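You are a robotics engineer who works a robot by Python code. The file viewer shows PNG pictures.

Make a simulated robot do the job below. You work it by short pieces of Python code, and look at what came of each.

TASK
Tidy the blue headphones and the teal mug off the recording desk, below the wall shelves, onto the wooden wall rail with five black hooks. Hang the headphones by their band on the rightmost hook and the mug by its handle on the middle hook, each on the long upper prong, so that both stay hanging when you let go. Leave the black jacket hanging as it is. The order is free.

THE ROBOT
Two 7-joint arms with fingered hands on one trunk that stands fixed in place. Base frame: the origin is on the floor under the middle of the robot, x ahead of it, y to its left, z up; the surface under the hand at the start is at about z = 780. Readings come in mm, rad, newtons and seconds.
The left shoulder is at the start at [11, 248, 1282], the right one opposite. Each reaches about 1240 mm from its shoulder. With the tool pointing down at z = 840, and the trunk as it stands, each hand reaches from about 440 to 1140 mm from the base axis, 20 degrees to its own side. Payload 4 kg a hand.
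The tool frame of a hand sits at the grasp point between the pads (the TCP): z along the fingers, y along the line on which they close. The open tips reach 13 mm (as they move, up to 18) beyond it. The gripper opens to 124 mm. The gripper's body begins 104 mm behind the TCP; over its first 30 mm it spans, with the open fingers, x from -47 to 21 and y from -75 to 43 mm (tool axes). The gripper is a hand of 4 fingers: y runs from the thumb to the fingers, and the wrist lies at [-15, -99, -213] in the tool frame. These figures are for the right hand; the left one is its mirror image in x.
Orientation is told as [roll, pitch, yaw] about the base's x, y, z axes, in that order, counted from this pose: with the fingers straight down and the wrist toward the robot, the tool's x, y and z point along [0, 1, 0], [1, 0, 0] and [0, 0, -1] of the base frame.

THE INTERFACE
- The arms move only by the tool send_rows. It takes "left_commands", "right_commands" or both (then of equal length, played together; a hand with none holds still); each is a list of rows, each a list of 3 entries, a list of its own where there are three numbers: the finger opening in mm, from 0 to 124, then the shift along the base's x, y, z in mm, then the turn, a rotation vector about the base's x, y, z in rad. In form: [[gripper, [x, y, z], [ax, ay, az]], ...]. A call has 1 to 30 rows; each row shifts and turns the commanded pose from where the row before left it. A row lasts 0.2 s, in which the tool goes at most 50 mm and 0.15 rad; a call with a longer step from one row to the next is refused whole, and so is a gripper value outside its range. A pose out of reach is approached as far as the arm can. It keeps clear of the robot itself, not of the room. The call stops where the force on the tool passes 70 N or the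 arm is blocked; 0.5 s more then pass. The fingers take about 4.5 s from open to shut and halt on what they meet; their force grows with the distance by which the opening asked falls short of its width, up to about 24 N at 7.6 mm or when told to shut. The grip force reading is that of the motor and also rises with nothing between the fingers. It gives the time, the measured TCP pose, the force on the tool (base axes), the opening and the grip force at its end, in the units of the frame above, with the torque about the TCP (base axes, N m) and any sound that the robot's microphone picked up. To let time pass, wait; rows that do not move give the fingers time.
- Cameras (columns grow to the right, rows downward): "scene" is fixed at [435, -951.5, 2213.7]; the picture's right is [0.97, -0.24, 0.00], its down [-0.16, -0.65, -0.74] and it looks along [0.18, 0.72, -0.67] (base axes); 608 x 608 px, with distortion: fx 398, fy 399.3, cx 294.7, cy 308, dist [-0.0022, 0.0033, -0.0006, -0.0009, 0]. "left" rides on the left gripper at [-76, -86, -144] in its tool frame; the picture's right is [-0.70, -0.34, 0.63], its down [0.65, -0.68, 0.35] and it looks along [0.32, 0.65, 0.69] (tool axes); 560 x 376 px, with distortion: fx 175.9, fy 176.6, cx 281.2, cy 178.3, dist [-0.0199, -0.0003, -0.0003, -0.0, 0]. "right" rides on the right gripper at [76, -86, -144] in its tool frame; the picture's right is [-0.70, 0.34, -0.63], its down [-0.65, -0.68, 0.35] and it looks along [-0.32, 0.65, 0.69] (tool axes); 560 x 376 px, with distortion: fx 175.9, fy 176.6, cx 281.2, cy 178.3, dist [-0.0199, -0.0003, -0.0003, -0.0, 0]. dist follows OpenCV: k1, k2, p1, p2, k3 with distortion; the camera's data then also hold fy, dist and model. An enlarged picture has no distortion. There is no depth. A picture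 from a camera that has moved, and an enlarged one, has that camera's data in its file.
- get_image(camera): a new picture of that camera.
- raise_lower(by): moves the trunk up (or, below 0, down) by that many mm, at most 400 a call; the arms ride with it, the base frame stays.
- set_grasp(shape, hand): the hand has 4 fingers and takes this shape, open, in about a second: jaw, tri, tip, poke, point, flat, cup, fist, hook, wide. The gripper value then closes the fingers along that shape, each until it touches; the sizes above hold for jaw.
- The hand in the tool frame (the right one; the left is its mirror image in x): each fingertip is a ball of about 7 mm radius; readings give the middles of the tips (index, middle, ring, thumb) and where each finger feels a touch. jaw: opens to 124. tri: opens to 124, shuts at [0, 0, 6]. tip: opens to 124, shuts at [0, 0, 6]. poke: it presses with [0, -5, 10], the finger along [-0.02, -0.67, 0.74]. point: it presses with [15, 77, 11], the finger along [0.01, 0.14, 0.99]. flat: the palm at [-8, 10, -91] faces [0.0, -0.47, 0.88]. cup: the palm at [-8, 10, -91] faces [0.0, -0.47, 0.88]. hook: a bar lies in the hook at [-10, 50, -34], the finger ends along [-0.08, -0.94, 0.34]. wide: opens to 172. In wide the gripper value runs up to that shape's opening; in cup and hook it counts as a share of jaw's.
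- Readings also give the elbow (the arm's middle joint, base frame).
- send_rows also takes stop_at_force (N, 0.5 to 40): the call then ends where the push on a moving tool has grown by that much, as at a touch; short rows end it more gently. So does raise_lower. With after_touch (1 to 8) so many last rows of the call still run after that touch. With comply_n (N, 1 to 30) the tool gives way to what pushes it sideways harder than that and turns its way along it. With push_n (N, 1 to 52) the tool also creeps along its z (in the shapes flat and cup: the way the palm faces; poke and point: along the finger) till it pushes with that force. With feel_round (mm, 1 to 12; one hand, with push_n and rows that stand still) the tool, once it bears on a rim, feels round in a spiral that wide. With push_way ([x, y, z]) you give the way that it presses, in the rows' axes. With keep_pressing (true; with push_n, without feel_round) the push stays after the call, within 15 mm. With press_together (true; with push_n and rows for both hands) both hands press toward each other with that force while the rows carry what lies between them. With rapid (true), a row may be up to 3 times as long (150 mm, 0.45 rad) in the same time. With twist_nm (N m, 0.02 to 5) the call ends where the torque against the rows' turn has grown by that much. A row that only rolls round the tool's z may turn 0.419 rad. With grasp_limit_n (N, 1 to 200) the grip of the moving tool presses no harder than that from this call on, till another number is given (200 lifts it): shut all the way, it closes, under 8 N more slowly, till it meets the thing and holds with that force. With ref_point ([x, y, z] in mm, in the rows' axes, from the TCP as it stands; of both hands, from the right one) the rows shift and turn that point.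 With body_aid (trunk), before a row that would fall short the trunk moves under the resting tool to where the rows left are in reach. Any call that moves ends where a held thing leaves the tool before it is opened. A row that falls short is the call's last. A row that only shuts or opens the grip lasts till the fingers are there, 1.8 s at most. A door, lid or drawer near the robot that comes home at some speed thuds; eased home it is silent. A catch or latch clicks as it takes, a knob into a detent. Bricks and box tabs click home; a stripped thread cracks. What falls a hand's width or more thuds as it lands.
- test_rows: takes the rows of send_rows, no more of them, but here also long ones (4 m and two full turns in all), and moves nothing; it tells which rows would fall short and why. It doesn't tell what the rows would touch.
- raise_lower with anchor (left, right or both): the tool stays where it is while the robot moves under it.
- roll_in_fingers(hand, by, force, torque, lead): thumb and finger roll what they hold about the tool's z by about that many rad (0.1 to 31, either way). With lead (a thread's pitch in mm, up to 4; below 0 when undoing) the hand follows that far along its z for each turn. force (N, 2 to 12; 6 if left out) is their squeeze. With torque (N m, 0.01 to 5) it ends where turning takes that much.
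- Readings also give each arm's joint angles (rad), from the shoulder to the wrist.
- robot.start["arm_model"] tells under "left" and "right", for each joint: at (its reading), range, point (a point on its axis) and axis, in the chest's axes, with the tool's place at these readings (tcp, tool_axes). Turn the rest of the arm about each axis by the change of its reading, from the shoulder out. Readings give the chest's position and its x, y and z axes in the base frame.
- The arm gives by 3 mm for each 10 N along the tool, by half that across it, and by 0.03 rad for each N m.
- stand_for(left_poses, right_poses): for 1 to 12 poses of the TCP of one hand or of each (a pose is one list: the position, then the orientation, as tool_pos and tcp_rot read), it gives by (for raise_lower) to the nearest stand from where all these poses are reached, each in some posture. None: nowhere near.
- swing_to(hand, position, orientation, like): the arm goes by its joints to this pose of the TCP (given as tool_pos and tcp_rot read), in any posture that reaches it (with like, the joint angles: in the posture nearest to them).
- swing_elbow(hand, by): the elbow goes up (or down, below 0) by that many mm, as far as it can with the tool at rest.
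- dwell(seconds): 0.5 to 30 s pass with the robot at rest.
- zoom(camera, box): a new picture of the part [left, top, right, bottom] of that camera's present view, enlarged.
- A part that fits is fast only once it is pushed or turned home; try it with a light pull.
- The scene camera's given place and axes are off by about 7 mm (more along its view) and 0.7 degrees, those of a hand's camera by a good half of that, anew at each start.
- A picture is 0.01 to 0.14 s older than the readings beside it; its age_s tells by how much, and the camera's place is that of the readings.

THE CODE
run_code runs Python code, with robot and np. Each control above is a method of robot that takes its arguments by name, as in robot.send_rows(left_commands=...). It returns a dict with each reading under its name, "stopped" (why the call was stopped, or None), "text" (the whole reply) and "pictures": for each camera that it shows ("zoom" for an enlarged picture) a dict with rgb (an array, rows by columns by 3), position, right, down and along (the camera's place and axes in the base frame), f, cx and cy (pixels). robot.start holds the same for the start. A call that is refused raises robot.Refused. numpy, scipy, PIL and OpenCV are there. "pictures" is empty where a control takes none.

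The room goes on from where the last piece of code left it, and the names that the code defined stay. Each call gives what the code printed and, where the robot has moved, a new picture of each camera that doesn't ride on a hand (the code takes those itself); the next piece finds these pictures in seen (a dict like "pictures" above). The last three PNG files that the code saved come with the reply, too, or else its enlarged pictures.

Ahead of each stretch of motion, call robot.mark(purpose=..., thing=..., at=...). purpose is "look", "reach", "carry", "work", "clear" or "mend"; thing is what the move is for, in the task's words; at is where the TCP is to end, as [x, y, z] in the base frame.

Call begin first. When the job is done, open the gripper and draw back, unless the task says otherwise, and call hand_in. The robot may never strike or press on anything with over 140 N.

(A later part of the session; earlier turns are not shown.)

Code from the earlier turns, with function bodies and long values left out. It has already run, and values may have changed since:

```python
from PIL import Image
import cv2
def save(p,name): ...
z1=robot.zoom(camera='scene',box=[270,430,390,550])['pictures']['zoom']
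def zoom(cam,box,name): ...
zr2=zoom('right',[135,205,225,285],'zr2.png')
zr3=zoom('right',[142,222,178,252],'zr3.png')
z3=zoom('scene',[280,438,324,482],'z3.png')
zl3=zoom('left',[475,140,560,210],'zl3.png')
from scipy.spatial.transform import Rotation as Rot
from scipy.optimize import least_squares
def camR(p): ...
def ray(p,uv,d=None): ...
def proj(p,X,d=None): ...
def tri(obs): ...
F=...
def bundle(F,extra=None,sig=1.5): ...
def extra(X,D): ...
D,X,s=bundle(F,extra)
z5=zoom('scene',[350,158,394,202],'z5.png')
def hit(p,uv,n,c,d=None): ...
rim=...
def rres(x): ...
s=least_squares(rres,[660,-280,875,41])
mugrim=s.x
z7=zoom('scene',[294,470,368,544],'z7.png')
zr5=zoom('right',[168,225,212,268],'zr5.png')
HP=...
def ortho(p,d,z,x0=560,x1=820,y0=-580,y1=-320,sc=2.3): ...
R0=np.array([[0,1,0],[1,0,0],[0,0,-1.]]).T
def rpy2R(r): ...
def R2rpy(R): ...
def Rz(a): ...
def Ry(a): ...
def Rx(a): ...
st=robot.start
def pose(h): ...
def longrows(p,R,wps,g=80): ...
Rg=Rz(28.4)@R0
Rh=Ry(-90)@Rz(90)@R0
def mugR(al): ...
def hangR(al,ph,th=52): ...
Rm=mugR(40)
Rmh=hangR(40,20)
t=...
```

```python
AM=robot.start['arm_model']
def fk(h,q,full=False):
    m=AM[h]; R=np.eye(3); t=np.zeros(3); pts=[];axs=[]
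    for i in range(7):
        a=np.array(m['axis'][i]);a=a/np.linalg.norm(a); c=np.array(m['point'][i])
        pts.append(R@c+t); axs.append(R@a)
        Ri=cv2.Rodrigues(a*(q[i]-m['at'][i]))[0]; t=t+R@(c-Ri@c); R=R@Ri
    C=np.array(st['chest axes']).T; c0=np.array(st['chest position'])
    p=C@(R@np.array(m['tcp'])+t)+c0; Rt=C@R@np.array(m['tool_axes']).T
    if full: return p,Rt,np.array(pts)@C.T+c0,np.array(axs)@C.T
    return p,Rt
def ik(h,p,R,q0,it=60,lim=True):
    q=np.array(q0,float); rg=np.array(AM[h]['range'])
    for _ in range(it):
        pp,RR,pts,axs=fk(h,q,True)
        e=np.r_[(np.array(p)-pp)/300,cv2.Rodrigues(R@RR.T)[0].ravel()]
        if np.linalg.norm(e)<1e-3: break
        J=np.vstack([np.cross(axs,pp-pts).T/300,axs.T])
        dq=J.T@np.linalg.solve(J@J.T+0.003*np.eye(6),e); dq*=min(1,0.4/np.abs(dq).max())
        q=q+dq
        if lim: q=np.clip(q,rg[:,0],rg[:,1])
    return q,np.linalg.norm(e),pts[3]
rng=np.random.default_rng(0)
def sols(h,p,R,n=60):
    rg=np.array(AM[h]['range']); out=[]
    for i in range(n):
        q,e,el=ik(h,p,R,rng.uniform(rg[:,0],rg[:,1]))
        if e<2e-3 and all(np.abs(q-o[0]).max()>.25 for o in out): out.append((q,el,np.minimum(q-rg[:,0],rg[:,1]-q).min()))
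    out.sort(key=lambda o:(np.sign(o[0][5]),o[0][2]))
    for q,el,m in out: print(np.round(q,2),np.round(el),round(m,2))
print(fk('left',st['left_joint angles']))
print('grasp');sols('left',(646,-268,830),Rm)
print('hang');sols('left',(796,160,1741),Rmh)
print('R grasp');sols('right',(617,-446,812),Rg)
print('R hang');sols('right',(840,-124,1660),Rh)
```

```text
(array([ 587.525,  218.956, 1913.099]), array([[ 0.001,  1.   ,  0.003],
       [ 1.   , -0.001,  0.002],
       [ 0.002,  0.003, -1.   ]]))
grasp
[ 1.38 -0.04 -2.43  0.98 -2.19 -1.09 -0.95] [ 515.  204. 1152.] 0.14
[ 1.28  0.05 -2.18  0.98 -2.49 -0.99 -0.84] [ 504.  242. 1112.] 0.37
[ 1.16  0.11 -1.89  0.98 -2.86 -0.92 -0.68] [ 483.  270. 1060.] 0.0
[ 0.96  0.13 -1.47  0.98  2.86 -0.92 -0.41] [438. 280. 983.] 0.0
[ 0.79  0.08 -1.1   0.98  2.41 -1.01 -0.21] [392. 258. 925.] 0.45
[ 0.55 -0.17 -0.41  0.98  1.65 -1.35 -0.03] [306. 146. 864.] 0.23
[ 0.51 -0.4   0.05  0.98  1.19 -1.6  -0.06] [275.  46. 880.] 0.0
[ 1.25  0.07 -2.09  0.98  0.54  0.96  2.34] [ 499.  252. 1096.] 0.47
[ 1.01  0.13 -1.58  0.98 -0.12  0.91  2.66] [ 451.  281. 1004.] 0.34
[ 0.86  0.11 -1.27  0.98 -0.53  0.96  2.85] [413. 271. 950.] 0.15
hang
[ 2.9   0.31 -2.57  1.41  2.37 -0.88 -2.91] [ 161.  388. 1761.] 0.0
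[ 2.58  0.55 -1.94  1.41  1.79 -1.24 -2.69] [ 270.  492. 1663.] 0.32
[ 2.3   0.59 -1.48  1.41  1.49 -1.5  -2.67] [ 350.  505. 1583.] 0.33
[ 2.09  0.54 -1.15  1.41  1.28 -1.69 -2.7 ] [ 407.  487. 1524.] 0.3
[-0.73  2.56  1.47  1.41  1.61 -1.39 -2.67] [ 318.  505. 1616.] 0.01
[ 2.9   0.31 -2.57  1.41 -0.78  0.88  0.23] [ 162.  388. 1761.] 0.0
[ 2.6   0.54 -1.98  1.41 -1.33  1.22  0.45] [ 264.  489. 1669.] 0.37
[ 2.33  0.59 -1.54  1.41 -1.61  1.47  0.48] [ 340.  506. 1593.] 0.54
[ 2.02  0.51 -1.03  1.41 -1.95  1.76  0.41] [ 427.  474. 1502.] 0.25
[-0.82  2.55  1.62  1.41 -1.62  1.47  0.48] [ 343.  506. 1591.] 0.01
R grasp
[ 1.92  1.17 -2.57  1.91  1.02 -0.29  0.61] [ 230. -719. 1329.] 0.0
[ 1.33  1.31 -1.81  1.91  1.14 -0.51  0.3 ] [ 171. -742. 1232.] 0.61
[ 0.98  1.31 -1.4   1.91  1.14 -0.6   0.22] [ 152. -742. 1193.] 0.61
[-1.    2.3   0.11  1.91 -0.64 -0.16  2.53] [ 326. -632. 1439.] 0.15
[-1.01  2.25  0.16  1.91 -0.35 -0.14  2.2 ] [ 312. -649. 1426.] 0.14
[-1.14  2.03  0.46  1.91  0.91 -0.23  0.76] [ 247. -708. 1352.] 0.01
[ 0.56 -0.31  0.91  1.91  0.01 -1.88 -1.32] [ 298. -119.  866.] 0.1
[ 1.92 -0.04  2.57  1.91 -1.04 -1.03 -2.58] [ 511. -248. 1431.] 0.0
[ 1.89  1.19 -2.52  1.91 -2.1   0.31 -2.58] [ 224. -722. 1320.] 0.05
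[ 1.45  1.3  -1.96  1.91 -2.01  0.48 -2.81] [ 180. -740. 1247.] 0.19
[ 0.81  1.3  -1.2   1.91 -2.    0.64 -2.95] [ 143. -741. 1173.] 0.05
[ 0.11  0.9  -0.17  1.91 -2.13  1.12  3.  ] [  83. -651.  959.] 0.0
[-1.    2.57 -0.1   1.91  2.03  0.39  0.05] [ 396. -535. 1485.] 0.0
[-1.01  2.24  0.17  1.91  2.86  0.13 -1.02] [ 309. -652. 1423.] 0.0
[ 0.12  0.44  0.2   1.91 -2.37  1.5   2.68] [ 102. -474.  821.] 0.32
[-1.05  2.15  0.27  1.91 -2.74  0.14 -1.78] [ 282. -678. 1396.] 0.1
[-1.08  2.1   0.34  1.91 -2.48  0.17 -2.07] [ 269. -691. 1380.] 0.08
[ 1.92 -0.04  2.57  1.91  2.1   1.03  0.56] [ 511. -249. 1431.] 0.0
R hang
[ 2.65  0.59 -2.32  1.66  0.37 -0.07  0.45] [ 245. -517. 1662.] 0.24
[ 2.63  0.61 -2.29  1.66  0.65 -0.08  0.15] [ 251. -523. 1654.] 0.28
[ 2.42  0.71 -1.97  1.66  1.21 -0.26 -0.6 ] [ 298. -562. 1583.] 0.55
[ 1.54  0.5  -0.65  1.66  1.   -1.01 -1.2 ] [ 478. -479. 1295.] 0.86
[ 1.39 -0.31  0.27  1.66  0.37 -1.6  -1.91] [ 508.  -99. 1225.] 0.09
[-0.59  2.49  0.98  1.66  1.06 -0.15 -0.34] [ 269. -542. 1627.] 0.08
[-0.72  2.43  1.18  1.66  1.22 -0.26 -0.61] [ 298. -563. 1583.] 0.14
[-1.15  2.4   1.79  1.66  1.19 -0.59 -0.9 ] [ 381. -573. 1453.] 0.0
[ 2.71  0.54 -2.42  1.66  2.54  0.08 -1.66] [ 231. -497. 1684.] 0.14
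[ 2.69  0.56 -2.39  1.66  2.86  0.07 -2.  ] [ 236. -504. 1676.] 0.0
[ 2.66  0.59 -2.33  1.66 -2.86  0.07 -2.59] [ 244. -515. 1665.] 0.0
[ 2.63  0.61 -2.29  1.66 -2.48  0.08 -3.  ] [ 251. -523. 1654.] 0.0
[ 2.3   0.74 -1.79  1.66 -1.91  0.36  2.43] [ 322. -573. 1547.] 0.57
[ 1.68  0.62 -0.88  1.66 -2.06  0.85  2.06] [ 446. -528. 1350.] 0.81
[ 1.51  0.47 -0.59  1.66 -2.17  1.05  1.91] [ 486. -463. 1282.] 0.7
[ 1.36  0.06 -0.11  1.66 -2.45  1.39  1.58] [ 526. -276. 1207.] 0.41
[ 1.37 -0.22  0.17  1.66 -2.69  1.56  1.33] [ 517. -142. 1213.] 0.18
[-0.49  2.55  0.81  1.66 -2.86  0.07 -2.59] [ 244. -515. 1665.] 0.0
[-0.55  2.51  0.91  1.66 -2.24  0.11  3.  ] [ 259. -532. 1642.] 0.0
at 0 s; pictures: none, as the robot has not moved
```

```python
from scipy.interpolate import PchipInterpolator, CubicSpline
from scipy.spatial.transform import RotationSpline
def dense(p,R,wps,n=600):
    P=np.array([p]+[w[0] for w in wps],float); Rs=Rot.from_matrix(np.array([R]+[w[1] for w in wps]))
    d=np.maximum(np.linalg.norm(np.diff(P,axis=0),axis=1)/50,(Rs[1:]*Rs[:-1].inv()).magnitude()/.15)+1e-6
    t=np.r_[0,np.cumsum(d)]; tt=np.linspace(0,t[-1],n)
    Q=Rs.as_quat()
    for i in range(1,len(Q)):
        if Q[i]@Q[i-1]<0: Q[i]*=-1
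    return PchipInterpolator(t,P)(tt),Rot.from_quat(PchipInterpolator(t,Q)(tt))
def timed(P,Rs,g0,g1,v=46,w=.135,ramp=2.0):
    d=np.maximum(np.linalg.norm(np.diff(P,axis=0),axis=1)/v,(Rs[1:]*Rs[:-1].inv()).magnitude()/w)+1e-9
    s=np.r_[0,np.cumsum(d)]; n=1
    while True:
        k=np.arange(n)+.5; pr=np.minimum(1,np.minimum(k+.25,n-k+.25)/(ramp+.25))
        if pr.sum()>=s[-1]: break
        n+=1
    ss=np.clip(np.r_[0,np.cumsum(pr)]/pr.sum()*s[-1],0,s[-1])
    from scipy.spatial.transform import Slerp
    PP=np.array([np.interp(ss,s,P[:,i]) for i in range(3)]).T; RR=Slerp(s,Rs)(ss)
    return [[float(g1),(PP[i+1]-PP[i]).tolist(),(RR[i+1]*RR[i].inv()).as_rotvec().tolist()] for i in range(n)],PP,RR
cmd={h:pose(h) for h in('left','right')}
def plan(h,wps,g,**k): return timed(*dense(*cmd[h],wps),g,g,**k)[0]
def show(r,h):
    print('stopped',r['stopped'],'t',r.get('clock'))
    for k,v in r.items():
        if k not in('text','pictures','stopped','clock','chest axes') and not k.startswith('left_' if h=='right' else 'right_'): print(' ',k,v)
def send(h,rows,quiet=False,**k):
    global st
    for i in range(0,len(rows),30):
        ch=rows[i:i+30]
        r=robot.send_rows(**{h+'_commands':ch},**k); st={**st,**r}
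        p,R=cmd[h]
        for g,dp,dr in ch: p=p+dp; R=Rot.from_rotvec(dr).as_matrix()@R
        cmd[h]=(p,R)
        if r['stopped']: cmd[h]=pose(h); break
    if not quiet or r['stopped']: show(r,h)
    return r
rows=plan('right',[((572,-400,1280),Rz(20)@R0),((616,-444,900),Rg)],72)
print(len(rows)); t=robot.test_rows(right_commands=rows); print(t['text'])
if 'every row' in t['text']:
    robot.mark(purpose='reach',thing='blue headphones',at=[617,-446,812])
    r=send('right',rows)
    r1=robot.get_image(camera='right')['pictures']['right']; save(r1,'r1.png')
```

```text
24
every row is in reach
right fingertips at the last pose, as now bent (base frame): [[671.0, -403.0, 897.0], [679.0, -418.0, 897.0], [688.0, -432.0, 902.0], [553.0, -475.0, 900.0]]
stopped None t 6.0
  right_tool_pos [614.4, -438.7, 902.2]
  right_tcp_rot [-0.002, 0.002, 0.495]
  right_ft_force [-0.2, -0.2, 0.2]
  right_torque [-0.02, -0.03, -0.04]
  right_width 72.1
  right_gripper_force 0.1
  right_shape jaw
  right_fingertips [[7.4, 42.9, 5.4], [-9.2, 42.5, 5.6], [-24.8, 43.8, 0.5], [-0.3, -44.2, 4.3]]
  right_joint angles [1.625, 1.363, -1.965, 2.011, 1.244, -0.627, 0.284]
  right_elbow [150.8, -751.4, 1277.7]
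  right joints allow a turn about the tool's z of [2.618, -3.142]
  trunk travel left (down, up) [-437.0, 41.0]
  chest position [-24.6, -4.3, 1280.1]
at 6 s; pictures: scene, r1.png
```

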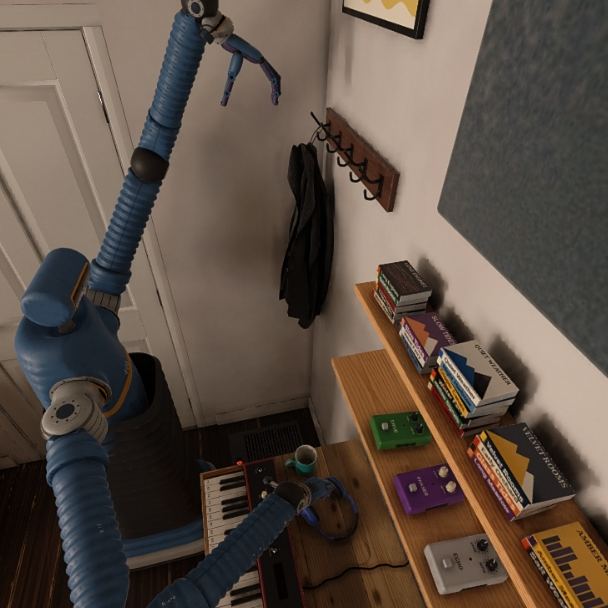

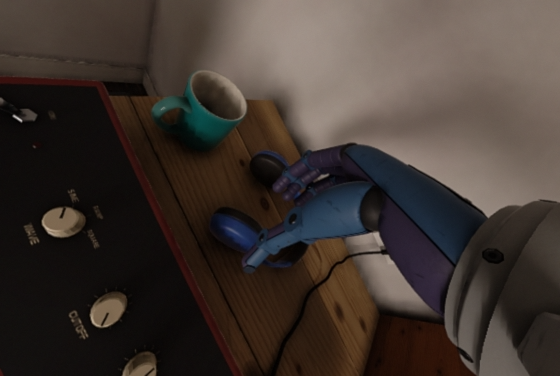

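```python
def gam(p,g=.65): return (255*(p['rgb']/255.)**g).astype(np.uint8)
def zoomg(cam,box,name):
    rr=robot.zoom(camera=cam,box=box); p=rr['pictures']['zoom']; Image.fromarray(gam(p)).save(name); return p
zr7=zoomg('right',[195,140,325,280],'zr7.png')
zr8=zoomg('right',[140,62,260,158],'zr8.png')
z9=zoomg('scene',[270,440,370,540],'z9.png')
print(zr7['position'],r1['position'])
print(robot.get_image(camera='right')['text'])
for k in ('kD','seam2','deskB'): print(k,proj(zr7,X[k],D['r']),proj(zr8,X[k],D['r']))
```

```text
[ 504.1 -411.6 1046.2] [ 504.1 -411.6 1046.2]
taken
kD [226.416  60.151] [437.559 392.475]
seam2 [ -87.577 -123.213] [-12.802 129.476]
deskB [ 309.088 -106.957] [556.135 152.793]
at 6 s; pictures: zr7.png, zr8.png, z9.png
```

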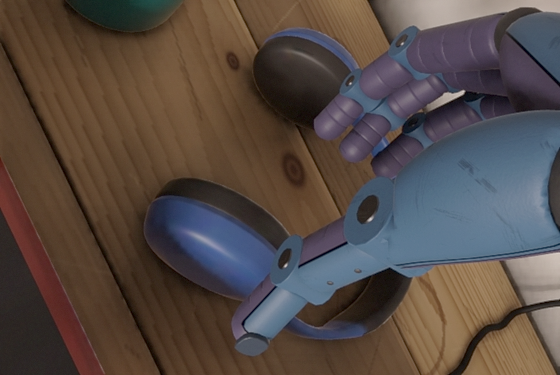

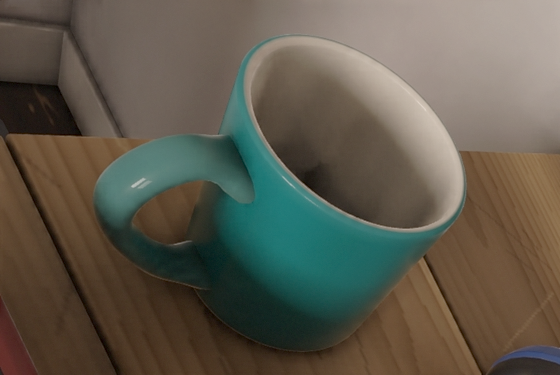

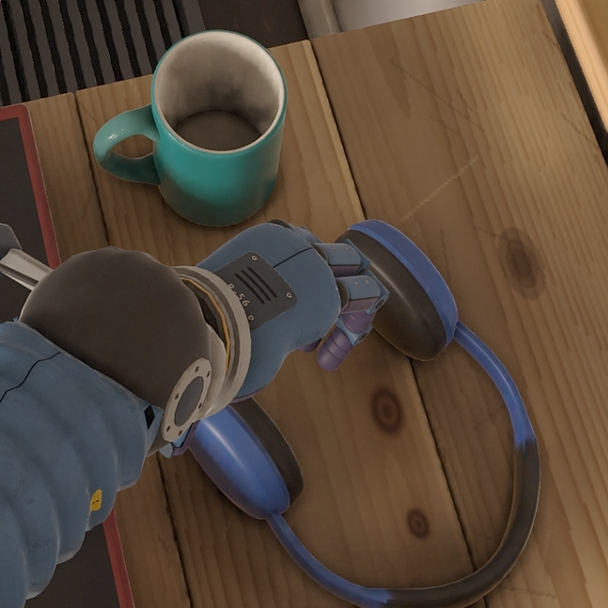

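```python
F['kD'].append(('r',zr7,(233,61))); F['kA'].append(('r',zr7,(293,168)))
F['seam2'].append(('r',zr8,(4,135))); F['deskB'].append(('r',r1,(273,100)))
F['kb']=[('s',z1,(22,140)),('r',zr2,(84,222)),('r',r1,(103,82))]
pR,RR_=pose('right'); tipsW=[pR+RR_@np.array(t) for t in st['right_fingertips']]
KN=[('r',zr7,tipsW[0],(327,126),3),('r',zr7,tipsW[1],(352,151),3),('r',zr7,tipsW[2],(383,166),3),('r',zr7,tipsW[3],(246,330),4),('s',z9,tipsW[2],(327,360),2)]
def extra2(X,D):
    r=extra(X,D)
    for c,p,W,uv,sg in KN: r+=list((proj(p,W,D[c])-uv)/sg)
    return r
D,X,s=bundle(F,extra2)
print(D,s.cost)
for k in X: print(k,X[k],[np.round(proj(p,X[k],D[c])-uv,1).tolist() for c,p,uv in F[k]])
for c,p,W,uv,sg in KN: print(proj(p,W,D[c])-uv)
for k,(a,b) in HP.items(): print(k,*tri([(z7,a,D['s']),(zr5,b,D['r'])]))
rim2=[(c,p,u) for c,(p,u) in rim.items()]+[('r',zr8,[(295,34),(255,46),(239,85),(255,140),(300,195),(360,227),(415,235),(455,220),(467,185),(445,125),(400,80),(345,46)])]
def rres(x):
    return [(np.linalg.norm(hit(p,uv,[0,0,1],x[2],D[c])[:2]-x[:2])-x[3]) for c,p,uvs in rim2 for uv in uvs]
s=least_squares(rres,[660,-280,875,41]); print(s.x,np.round(s.fun,1)); mugrim=s.x
Image.fromarray(np.hstack([ortho(zr5,D['r'],812),ortho(zr7,D['r'],812)])).save('o.png')
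```

```text
{'s': array([ 0.059, -1.728,  4.811,  0.003,  0.002, -0.007]), 'l': array([ 1.727, -1.849,  0.011,  0.002, -0.006, -0.006]), 'r': array([ 0.764, -3.405, -4.292, -0.002,  0.002, -0.   ])} 23.294068146031783
kA [ 711.17  -428.024  779.643] [[1.0, 0.3], [-0.5, 0.7], [-0.4, 0.4], [-0.6, 0.4]]
kB [ 709.587 -488.959  779.178] [[0.8, -0.0], [-1.6, 0.7], [0.1, -0.0]]
kC [ 815.626 -364.311  779.024] [[0.7, -0.3], [-0.6, -0.3], [0.7, 0.2]]
kD [ 707.033 -339.386  778.915] [[-0.3, -0.1], [0.4, -2.0], [-0.2, -0.4]]
seam1 [ 733.395 -198.133  779.044] [[-0.2, -0.1], [0.7, -0.2]]
seam2 [ 578.847 -197.87   778.841] [[-0.1, 0.7], [-0.1, -0.1], [0.3, -1.2]]
h5u [ 815.581  -59.369 1821.654] [[0.5, -0.7], [0.8, 0.4], [-0.1, -0.0]]
h5l [ 839.197  -58.843 1758.701] [[-0.1, 0.0], [-0.6, -0.5], [-0.3, 0.4]]
h4u [ 815.966   50.878 1821.747] [[-0.3, 0.9], [-0.8, -0.4]]
h4l [ 839.649   51.742 1758.968] [[0.0, 0.0], [0.4, 0.4], [0.2, -0.3]]
h3u [ 816.646  160.806 1821.624] [[-0.0, -0.1], [0.0, -0.1]]
railBR [ 883.775 -113.    1721.233] [[0.2, -0.5], [-0.2, -0.0], [-0.4, 0.9]]
railTR [ 882.306 -112.495 1819.167] [[0.7, 0.5], [1.1, -0.2], [-1.0, -1.3]]
shLoF [ 717.901 -249.493 1354.678] [[-1.1, 0.2], [1.4, -1.5], [0.4, 1.1]]
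shLoB [ 900.982 -249.593 1354.736] [[-0.4, 0.9], [-1.3, -0.9]]
shUpF [ 757.081 -248.523 1614.991] [[-1.1, 0.6], [3.0, -6.3], [0.9, 2.3]]
shUpB [ 901.371 -250.007 1614.983] [[-0.8, 0.7], [-1.1, -1.8]]
deskB [ 887.452 -199.131  779.227] [[0.3, -0.2], [0.2, 0.8], [-0.5, 0.4], [-1.1, 0.5]]
bookTFL [ 785.747 -299.18  1703.343] [[0.6, -0.6], [-0.5, 0.8]]
bookTBL [ 855.305 -296.723 1703.24 ] [[-0.1, 0.1], [0.1, -0.1]]
knob1 [ 839.219 -500.    1410.322] [[-0.5, 0.0], [2.1, 0.1], [-0.3, 0.5]]
knob2 [ 835.352 -533.425 1410.987] [[-0.8, 0.0], [2.5, 0.8], [-1.2, -0.1]]
kb [ 542.045 -235.469  846.727] [[-0.5, -0.8], [1.0, -0.5], [-0.6, 1.0]]
[-0.031  2.333]
[-0.405  0.536]
[-0.507  0.859]
[ 7.774 -1.52 ]
[-0.752 -1.475]
nearJ [ 628.47  -480.531  818.864] [1.9, 1.9]
farJ [ 758.237 -408.24   817.468] [1.6, 1.6]
nearPad [ 676.95  -529.397  806.318] [0.3, 0.3]
farPad [ 775.916 -473.531  810.221] [0.9, 0.9]
nearEnd [ 599.239 -403.596  821.736] [0.4, 0.4]
farEnd [ 711.948 -341.756  821.434] [1.0, 1.0]
[ 652.051 -268.016  874.816   39.811] [-0.  -0.5 -1.4 -0.3  0.4 -0.1 -1.4 -0.9 -0.9  0.5  2.2  1.8  0.1 -0.8 -1.8 -0.8  1.6  2.7  0.6 -0.4  1.4  1.4 -2.4 -1.3  0.6  0.6  0.8  0.7  0.3
 -1.1  0.  -0.1 -0.7 -0.5  0.6 -0.5 -0.8  0.6  1.   0.7 -1.3 -0.6]
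at 6 s; pictures: o.png
```

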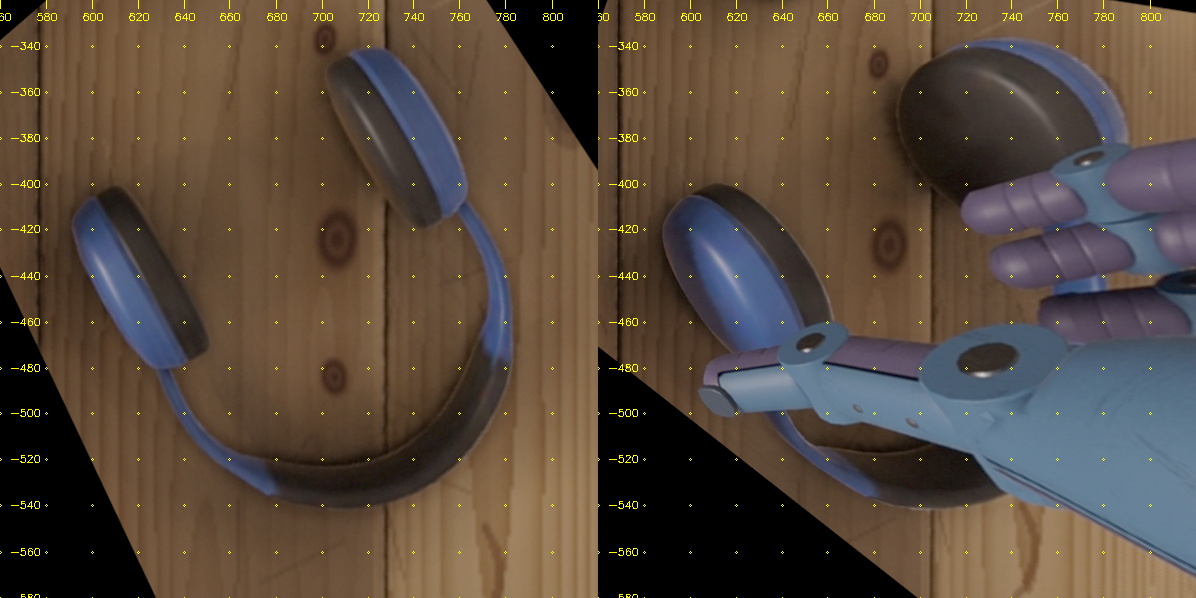

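```python
cmd['right']=pose('right')
rows=plan('right',[((621,-441.5,865),Rg),((622,-442,815),Rg)],72,v=25)
r=send('right',rows)
if not r['stopped'] and np.linalg.norm(pose('right')[0]-[622,-442,815])<4 and np.linalg.norm(r['right_ft_force'])<3:
    r=send('right',[[0,[0,0,0],[0,0,0]]]*2)
zr9=zoomg('right',[195,130,345,280],'zr9.png')
```

```text
stopped None t 7.7
  right_tool_pos [620.9, -445.1, 816.2]
  right_tcp_rot [0.004, -0.001, 0.498]
  right_ft_force [-0.1, 0.3, -0.1]
  right_torque [-0.01, -0.01, -0.01]
  right_width 72.8
  right_gripper_force 0.1
  right_shape jaw
  right_fingertips [[7.4, 42.9, 5.4], [-9.2, 42.5, 5.6], [-24.8, 43.8, 0.5], [-0.3, -44.2, 4.3]]
  right_touch [None, None, None, [4.3, -17.1, -30.8]]
  right_joint angles [1.484, 1.3, -1.977, 1.916, 1.14, -0.485, 0.335]
  right_elbow [179.6, -738.6, 1251.8]
  right joints allow a turn about the tool's z of [2.618, 0.0]
  trunk travel left (down, up) [-437.0, 41.0]
  chest position [-24.4, -4.3, 1280.1]
stopped None t 10.2
  right_tool_pos [622.3, -442.3, 815.6]
  right_tcp_rot [0.0, -0.01, 0.502]
  right_ft_force [-0.4, 0.7, 2.9]
  right_mean force [-0.35, 0.05, 0.6]
  right_torque [0.2, -0.35, 0.07]
  right_width 54.7
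  right_gripper_force 23.7
  right_shape jaw
  right_fingertips [[6.4, 18.1, 5.2], [-9.3, 17.5, 5.0], [-25.7, 18.2, -0.3], [-0.8, -35.9, 7.6]]
  right_touch [[7.7, 13.5, 4.6], [-9.2, 13.7, 5.1], [-24.8, 12.8, 0.1], [2.5, -19.5, -16.2]]
  right_joint angles [1.482, 1.302, -1.976, 1.916, 1.134, -0.475, 0.337]
  right_elbow [181.4, -739.8, 1248.8]
  right joints allow a turn about the tool's z of [2.618, 0.0]
  trunk travel left (down, up) [-437.0, 41.0]
  chest position [-24.7, -4.1, 1280.1]
at 10 s; pictures: scene, zr9.png
```

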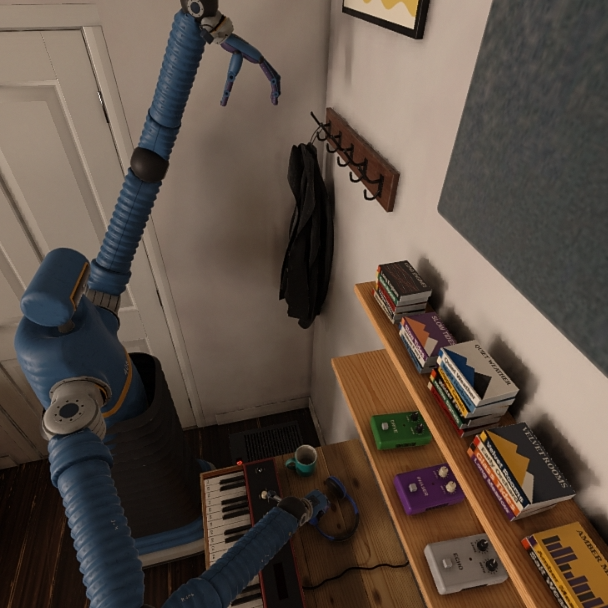

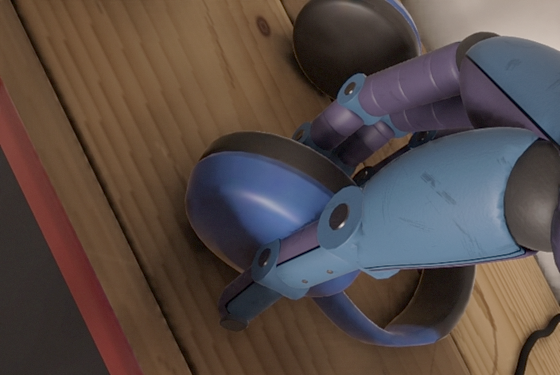

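```python
pG,RG=pose('right')
robot.mark(purpose='carry',thing='blue headphones',at=[840,-124,1660])
rows=plan('right',[((620,-442,870),Rg),((595,-425,960),Rg)],0,v=20)
r=send('right',rows)
zr10=zoomg('right',[195,130,345,280],'zr10.png')
z10=zoomg('scene',[260,440,380,560],'z10.png')
```

```text
stopped None t 12.6
  right_tool_pos [593.6, -428.7, 960.1]
  right_tcp_rot [0.003, 0.002, 0.498]
  right_ft_force [-0.7, 0.6, -3.2]
  right_torque [-0.02, 0.12, 0.0]
  right_width 35.7
  right_gripper_force 23.3
  right_shape jaw
  right_fingertips [[6.2, 19.1, 6.7], [-8.2, 19.3, 6.3], [-25.4, 19.4, 0.9], [0.7, -33.0, 8.2]]
  right_touch [[7.4, 15.1, 5.0], [-8.4, 14.0, 5.1], [-24.3, 14.0, -0.5], [2.9, -15.2, -14.6]]
  right_joint angles [1.689, 1.414, -1.918, 2.098, 1.293, -0.731, 0.286]
  right_elbow [126.7, -755.6, 1282.0]
  right joints allow a turn about the tool's z of [2.618, -3.316]
  trunk travel left (down, up) [-437.0, 41.0]
  chest position [-24.0, -2.8, 1280.7]
at 13 s; pictures: scene, zr10.png, z10.png
```

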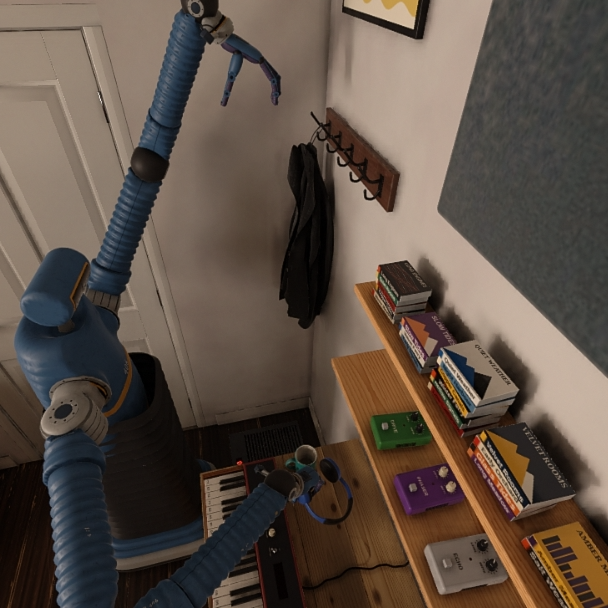

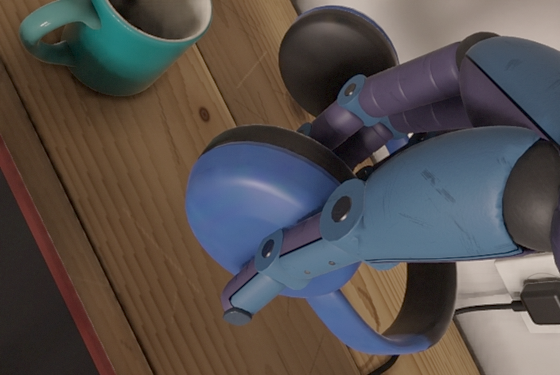

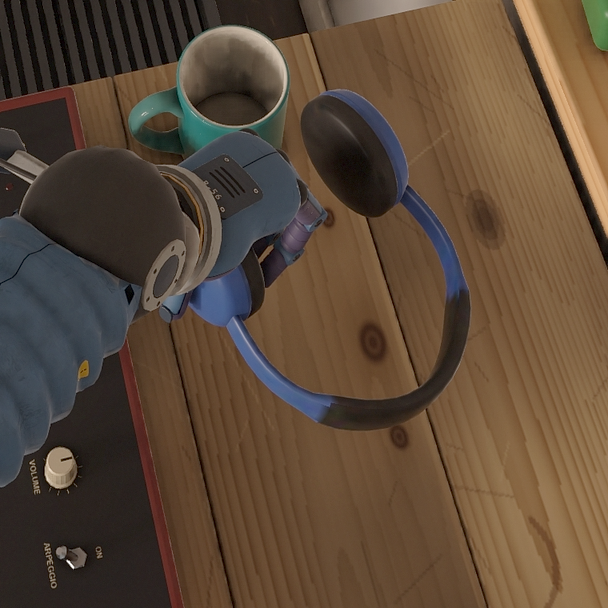

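```python
cn=tri([(z7,(127,353),D['s']),(zr5,(210,291),D['r'])]); cf=tri([(z7,(336,145),D['s']),(zr5,(243,91),D['r']),(zr7,(307,78),D['r'])]); print(cn,cf)
a_=np.array([np.cos(np.radians(28.8)),np.sin(np.radians(28.8)),0]); tl=np.radians(8.5)
u_=np.array([a_[1]*np.cos(tl),-a_[0]*np.cos(tl),-np.sin(tl)]); H0=np.array([a_,u_,np.cross(a_,u_)]).T
o0=(cn[0]+cf[0])/2; o0[2]=816
def loc(p,uv,c): return (hit(p,uv,H0[:,2],o0@H0[:,2],D[c])-o0)@H0
for k,(a,b) in HP.items(): print(k,loc(z7,a,'s'),loc(zr5,b,'r'))
print([np.round(loc(z7,uv,'s')[:2]) for uv in [(200,500),(250,545),(380,570),(430,555),(470,525),(500,480),(516,420),(490,275),(460,230)]])
print([np.round(loc(zr5,uv,'r')[:2]) for uv in [(320,298),(395,240),(412,200),(416,160),(350,84)]])
def hpmodel():
    pts=[]
    for sg in(-1,1):
        for a,k in[(48,.8),(55,.98),(64,1),(73,.98),(80,.8)]:
            t=np.linspace(0,2*np.pi,40); pts.append(np.c_[np.full(40,sg*a),41*k*np.cos(t),36*k*np.sin(t)])
    t=np.linspace(0,np.pi,40)
    for n in(-13,13):
        for rr in(-5,5): pts.append(np.c_[(74+rr)*np.cos(t),55+(77+rr)*np.sin(t),np.full(40,n)])
    return pts
def overlay(p,d,curves,col=(255,255,0),im=None):
    im=gam(p).copy() if im is None else im
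    for c in curves: cv2.polylines(im,[np.round(proj(p,c,d)*16).astype(np.int32)],False,col,1,cv2.LINE_AA,4)
    return im
def place(cs,o,R): return [c@R.T+o for c in cs]
def hcat(ims):
    h=max(i.shape[0] for i in ims); return np.hstack([np.pad(i,((0,h-i.shape[0]),(0,0),(0,0))) for i in ims])
Image.fromarray(hcat([overlay(z7,D['s'],place(hpmodel(),o0,H0)),overlay(zr7,D['r'],place(hpmodel(),o0,H0))])).save('o.png')
LM={'nJ':(-74,41,0),'fJ':(74,41,0),'nP':(-56,108,0),'fP':(56,108,0),'nC':(-64,0,0),'fC':(64,0,0)}
def fitpose(obs,o,R,LM=LM):
    def res(x):
        Q=Rot.from_rotvec(x[3:]).as_matrix()@R
        return np.concatenate([(proj(p,o+x[:3]+Q@np.array(LM[k]),D[c])-uv)/sg for c,p,k,uv,sg in obs])
    s=least_squares(res,np.zeros(6),x_scale=[1,1,1,.01,.01,.01]); print(np.round(s.fun,1))
    return o+s.x[:3],Rot.from_rotvec(s.x[3:]).as_matrix()@R
obs=[('s',z10,'nJ',(232,320),2),('s',z10,'fJ',(407,194),2),('s',z10,'nP',(326,408),3),('s',z10,'fP',(457,293),3),('s',z10,'fC',(355,153),2),
('r',zr10,'nJ',(328,297),5),('r',zr10,'nP',(420,335),8),('r',zr10,'fC',(340,62),4),('r',zr10,'nC',(277,210),6)]
pT,RT=pose('right')
o1,H1=fitpose(obs,o0+pT-pG,H0)
print((o1-pT)@RT,RT.T@H1)
Image.fromarray(hcat([overlay(z10,D['s'],place(hpmodel(),o1,H1)),overlay(zr10,D['r'],place(hpmodel(),o1,H1))])).save('o2.png')
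```

```text
(array([ 618.733, -440.734,  820.01 ]), [0.9, 0.9]) (array([ 730.729, -376.835,  814.742]), [1.3, 1.2, 1.3])
nearJ [-74.375  38.214   0.   ] [-73.401  44.367  -0.   ]
farJ [74.696 37.909  0.   ] [75.855 42.96  -0.   ]
nearPad [-54.67  106.704   0.   ] [-55.718 110.1    -0.   ]
farPad [ 60.277 104.531   0.   ] [ 59.475 110.282   0.   ]
nearEnd [-64.145 -41.457   0.   ] [-63.297 -41.212  -0.   ]
farEnd [ 65.632 -40.655   0.   ] [ 63.913 -41.932  -0.   ]
[array([-77.,  58.]), array([-73.,  83.]), array([-40., 123.]), array([-21., 133.]), array([ -1., 136.]), array([ 21., 133.]), array([ 42., 123.]), array([75., 78.]), array([78., 58.])]
[array([-72.,  77.]), array([-34., 126.]), array([ -6., 135.]), array([ 22., 134.]), array([74., 75.])]
[ 0.3  1.  -0.1  0.1  0.  -2.1  0.3  1.5 -0.5 -1.   0.1 -0.7 -0.3  0.8  0.5  0.8 -0.4  0.4]
[ 3.726 63.895  9.589] [[-0.07  -0.994  0.086]
 [ 0.984 -0.083 -0.157]
 [ 0.163  0.073  0.984]]
at 13 s; pictures: o.png, o2.png
```

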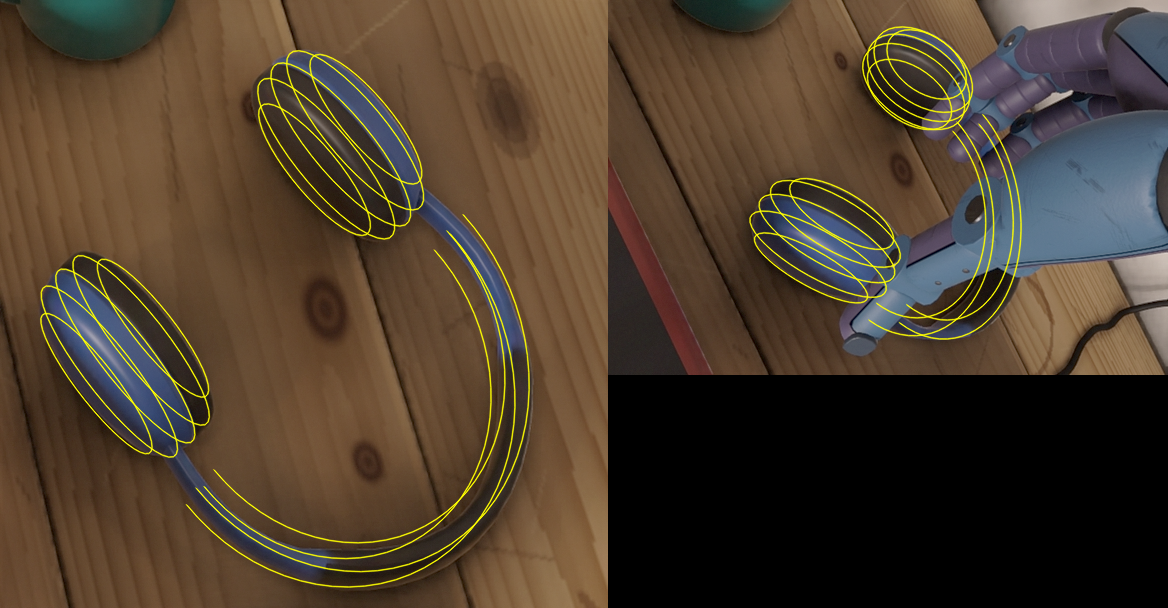

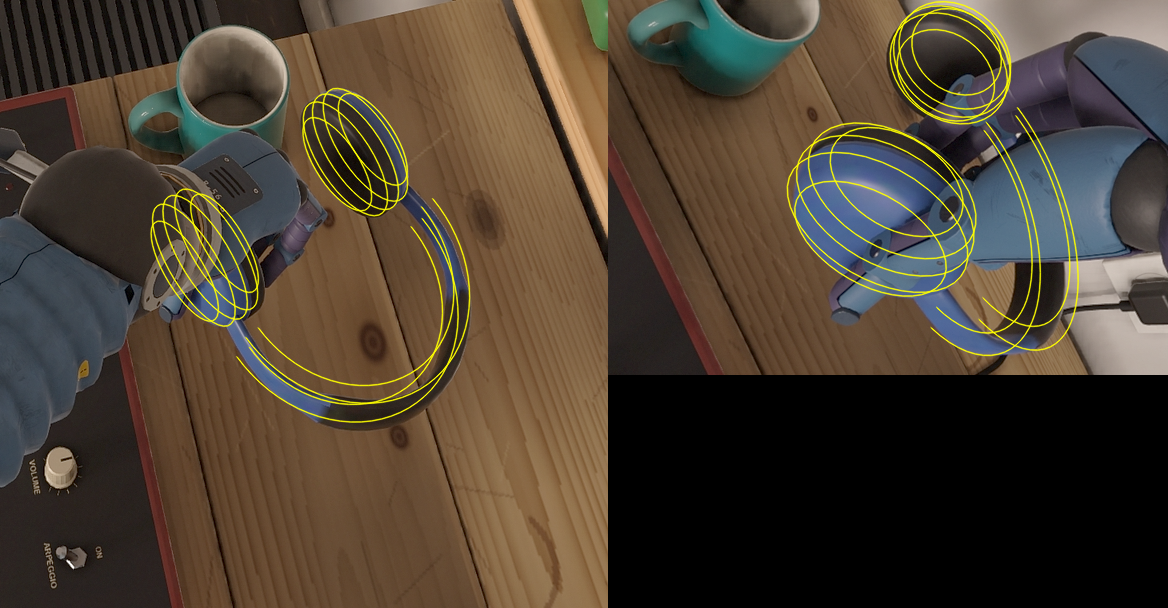

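```python
oT,HT=(o1-pT)@RT,RT.T@H1
z11=zoomg('scene',[235,450,315,530],'z11.png')
c=np.array(zr10['position']); Rc=camR(zr10)
def box(lo,hi):
    import itertools
    V=np.array(list(itertools.product(*zip(lo,hi))),float)
    return [V[[i,j]] for i in range(8) for j in range(i) if bin(i^j).count('1')==1]
Image.fromarray(overlay(z11,D['s'],place(box((-21,-21,-23),(21,21,0)),c,Rc))).save('z11.png')
l1=robot.get_image(camera='left')['pictures']['left']; uv=proj(l1,c,D['l']);print(uv)
```

```text
[620.581 179.231]
at 13 s; pictures: z11.png
```

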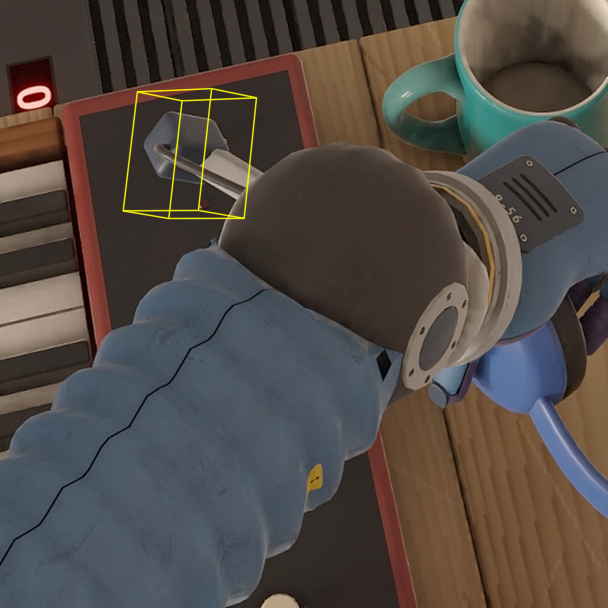

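```python
def hpmodel():
    pts=[]
    for sg in(-1,1):
        for a,k in[(48,.8),(55,.98),(64,1),(73,.98),(80,.8)]:
            t=np.linspace(0,2*np.pi,40); pts.append(np.c_[np.full(40,sg*a),42*k*np.cos(t),37*k*np.sin(t)])
    t=np.linspace(0,np.pi,40)
    for n in(-1,1):
        for rr in(-4,4): pts.append(np.c_[(76+rr)*np.cos(t),56+(80+rr)*np.sin(t),n*np.minimum(14,6+14*np.sin(t))])
    return pts
OB={'lo':([715,-2000,1320],[901,-249,1420]),'up':([755,-2000,1585],[901,-249,1616]),'books':([762,-2000,1615],[901,-280,1760]),'wall':([901,-2000,0],[1000,2000,3000]),
'rail':([882,-113,1720],[901,435,1820]),'desk':([280,-2000,700],[890,-198,779]),'kb':([290,-830,779],[543,-235,868])}
def hookpts(y):
    up=np.array([(815.2,1817.8),(842.4,1783.4),(847.8,1779.2),(855,1777.2),(878,1779.4)])+[1.5,2]; lo=np.array([(837.6,1756),(840,1742),(846,1734),(855,1731),(865,1734),(876,1750)])+[1.5,2]
    out=[]
    for c in(up,lo):
        s=np.r_[0,np.cumsum(np.linalg.norm(np.diff(c,axis=0),axis=1))]; t=np.linspace(0,s[-1],30)
        out.append(np.c_[np.interp(t,s,c[:,0])+(y+59)*.004,np.full(30,y),np.interp(t,s,c[:,1])])
    return out
HY=[381,271,160.8,50.9,-59.3]
def handsph(h,g):
    w=g/2+7; S=[]
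    for x in(8,-9,-25): S+=[(x,w,6,8),(x*1.2,w*.8+22,-15,11),(x*1.3,w*.5+38,-38,12),(x*1.3,30,-80,14)]
    S+=[(0,-w,6,9),(0,-w*.75,-25,11),(0,-w*.5-5,-55,13),(0,-20,-90,18),(-12,5,-100,30),(-12,-25,-120,36),(-15,-60,-160,50),(-15,-99,-213,52),(79,-92,-151,20)]
    S=np.array(S,float)
    if h=='left': S[:,0]*=-1
    return S
def clear(PP,RR,S,hooks=True):
    out={}
    for i,(p,R) in enumerate(zip(PP,RR.as_matrix())):
        W=S[:,:3]@R.T+p
        ds={k:(np.linalg.norm(np.maximum(np.maximum(np.array(lo)-W,W-np.array(hi)),0),axis=1)-S[:,3]).min() for k,(lo,hi) in OB.items()}
        if hooks:
            for j,y in enumerate(HY):
                for nm,c in zip('ul',hookpts(y)): ds[f'h{j+1}{nm}']=(np.linalg.norm(W[:,None]-c[None],axis=2)-S[:,3:]-4.5).min()
        for k,d in ds.items():
            if k not in out or d<out[k][0]: out[k]=(round(float(d),1),i)
    return {k:v for k,v in out.items() if v[0]<90}
def hp2tool(apex,H):
    R=H@HT.T; o=np.array(apex)-H@np.array([0,131,0]); return o-R@oT,R
Ht=Ry(7)@Rz(-4)@np.array([[0,1,0],[0,0,1],[1,0,0.]]).T
pre=hp2tool((778,-59.3,1840),Ht); fin=hp2tool((861,-59.3,1787),Ht); print(pre,fin[0])
from scipy.spatial.transform import Slerp
def sl(A,B,t): return Slerp([0,1],Rot.from_matrix([A,B]))(t).as_matrix()
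wps=[((590,-270,1250),sl(Rg,pre[1],.45)),((660,-155,1560),sl(Rg,pre[1],.87)),pre]
rows,PP,RRs=timed(*dense(*cmd['right'],wps),0,0,v=40,w=.11,ramp=3)
hpS=np.vstack(place(hpmodel(),oT,HT)); hpS=np.c_[hpS,np.zeros(len(hpS))]
print(len(rows),clear(PP,RRs,handsph('right',40)),clear(PP,RRs,hpS))
print(robot.test_rows(right_commands=rows)['text'])
rw,PP,RRs=timed(*dense(*pre,[hp2tool((832,-59.3,1838),Ht),hp2tool((858,-59.3,1806),Ht),fin]),0,0,v=10)
print(clear(PP,RRs,handsph('right',70)),clear(PP,RRs,hpS))
```

```text
(array([ 758.877, -123.345, 1718.736]), array([[-0.041, -0.097,  0.994],
       [-0.076,  0.993,  0.094],
       [-0.996, -0.072, -0.048]])) [ 841.877 -123.345 1665.736]
25 {'lo': (86.2, 11), 'kb': (81.5, 0), 'h5u': (84.5, 25), 'h5l': (72.5, 25)} {'lo': (0.0, 10), 'up': (81.6, 16), 'rail': (79.0, 25), 'kb': (67.6, 0), 'h4u': (46.8, 25), 'h4l': (55.5, 25), 'h5u': (26.8, 25), 'h5l': (65.5, 25)}
every row is in reach
right fingertips at the last pose, as now bent (base frame): [[762.0, -108.0, 1710.0], [763.0, -107.0, 1726.0], [758.0, -106.0, 1743.0], [769.0, -159.0, 1720.0]]
{'up': (39.3, 14), 'books': (59.6, 13), 'wall': (40.1, 14), 'rail': (34.4, 11), 'h5u': (44.1, 7), 'h5l': (14.7, 9)} {'wall': (14.5, 14), 'rail': (4.6, 14), 'h4u': (29.1, 7), 'h4l': (25.5, 10), 'h5u': (1.0, 14), 'h5l': (28.2, 14)}
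at 13 s; pictures: scene
```

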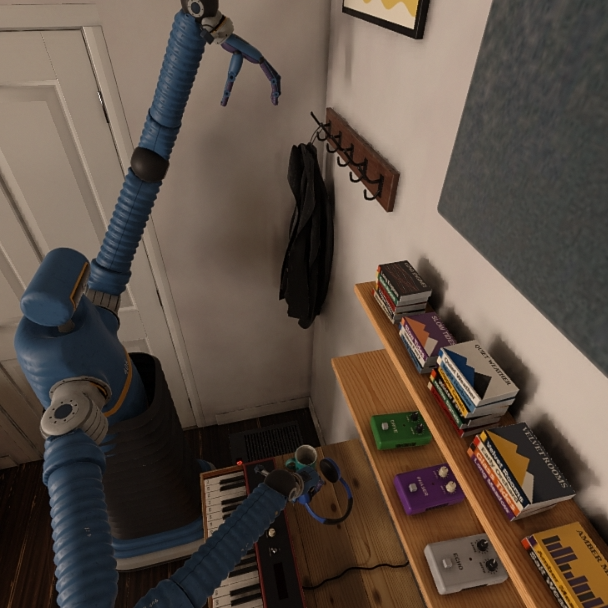

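```python
wps=[((525,-235,1230),sl(Rg,pre[1],.5)),((610,-145,1540),sl(Rg,pre[1],.9)),pre]
rows,PP,RRs=timed(*dense(*cmd['right'],wps),0,0,v=40,w=.11,ramp=3)
c1,c2=clear(PP,RRs,handsph('right',40)),clear(PP,RRs,hpS); print(len(rows),c1,c2)
t=robot.test_rows(right_commands=rows)['text']; print(t)
if 'every row' in t and c2.get('lo',(99,))[0]>45:
    r=send('right',rows)
    zr11=zoomg('right',[180,110,380,300],'zr11.png')
    z12=zoomg('scene',[300,115,420,235],'z12.png')
    zl12=zoomg('left',[300,10,480,170],'zl12.png')
```

```text
26 {'kb': (81.5, 0), 'h5u': (84.5, 26), 'h5l': (72.5, 26)} {'lo': (57.5, 10), 'rail': (79.0, 26), 'kb': (67.6, 0), 'h4u': (46.8, 26), 'h4l': (55.5, 26), 'h5u': (26.8, 26), 'h5l': (65.5, 26)}
right hand would fall short: row 8, 9, 10, 11, 12 (row 8: joint 4 at its end (1 is at the shoulder); short by 38.0 mm and 0.105 rad; another posture of the arm reaches the last pose; with body_aid the robot looks for a place from which the rows are in reach)
right fingertips at the last pose, as now bent (base frame): [[762.0, -108.0, 1709.0], [763.0, -107.0, 1725.0], [758.0, -106.0, 1743.0], [770.0, -159.0, 1720.0]]
at 13 s; pictures: scene
```

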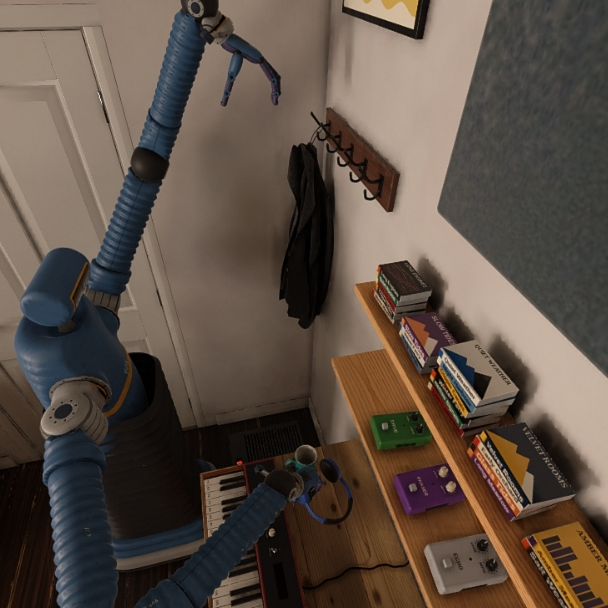

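```python
wps=[((600,-170,1180),sl(Rg,pre[1],.5)),((660,-118,1500),sl(Rg,pre[1],.9)),pre]
rows,PP,RRs=timed(*dense(*cmd['right'],wps),0,0,v=40,w=.11,ramp=3)
OB['mug']=([575,-310,779],[694,-226,876])
c1,c2=clear(PP,RRs,handsph('right',40)),clear(PP,RRs,hpS); print(len(rows),c1,c2)
t=robot.test_rows(right_commands=rows)['text']; print(t)
if 'every row' in t and c2.get('lo',(99,))[0]>45:
    r=send('right',rows)
    zr11=zoomg('right',[180,110,380,300],'zr11.png')
    z12=zoomg('scene',[300,115,420,235],'z12.png')
    zl12=zoomg('left',[300,10,480,170],'zl12.png')
```

```text
26 {'kb': (81.5, 0), 'h5u': (84.5, 26), 'h5l': (72.5, 26)} {'lo': (62.4, 11), 'rail': (79.0, 26), 'kb': (67.6, 0), 'mug': (45.4, 1), 'h4u': (46.8, 26), 'h4l': (55.5, 26), 'h5u': (26.6, 25), 'h5l': (65.5, 26)}
every row is in reach
right fingertips at the last pose, as now bent (base frame): [[762.0, -108.0, 1709.0], [763.0, -107.0, 1725.0], [758.0, -106.0, 1742.0], [769.0, -159.0, 1720.0]]
stopped None t 18.9
  right_tool_pos [758.0, -126.6, 1717.0]
  right_tcp_rot [-1.521, 0.071, 1.668]
  right_ft_force [-0.2, -0.4, -1.7]
  right_torque [-0.11, 0.02, 0.01]
  right_width 35.6
  right_gripper_force 24.0
  right_shape jaw
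  right_fingertips [[6.2, 19.1, 6.7], [-8.2, 19.3, 6.3], [-25.9, 18.9, 1.5], [0.7, -33.0, 8.2]]
  right_touch [[8.6, 14.6, 5.2], [-9.1, 14.1, 5.6], [-24.7, 14.0, 0.8], [3.7, -15.2, -14.7]]
  right_joint angles [2.384, 0.796, -1.693, 1.698, 1.684, -0.511, -1.11]
  right_elbow [283.0, -591.7, 1562.6]
  right joints allow a turn about the tool's z of [0.175, -3.142]
  trunk travel left (down, up) [-437.0, 41.0]
  chest position [-24.3, -1.3, 1280.3]
at 19 s; pictures: scene, zr11.png, z12.png, zl12.png
```

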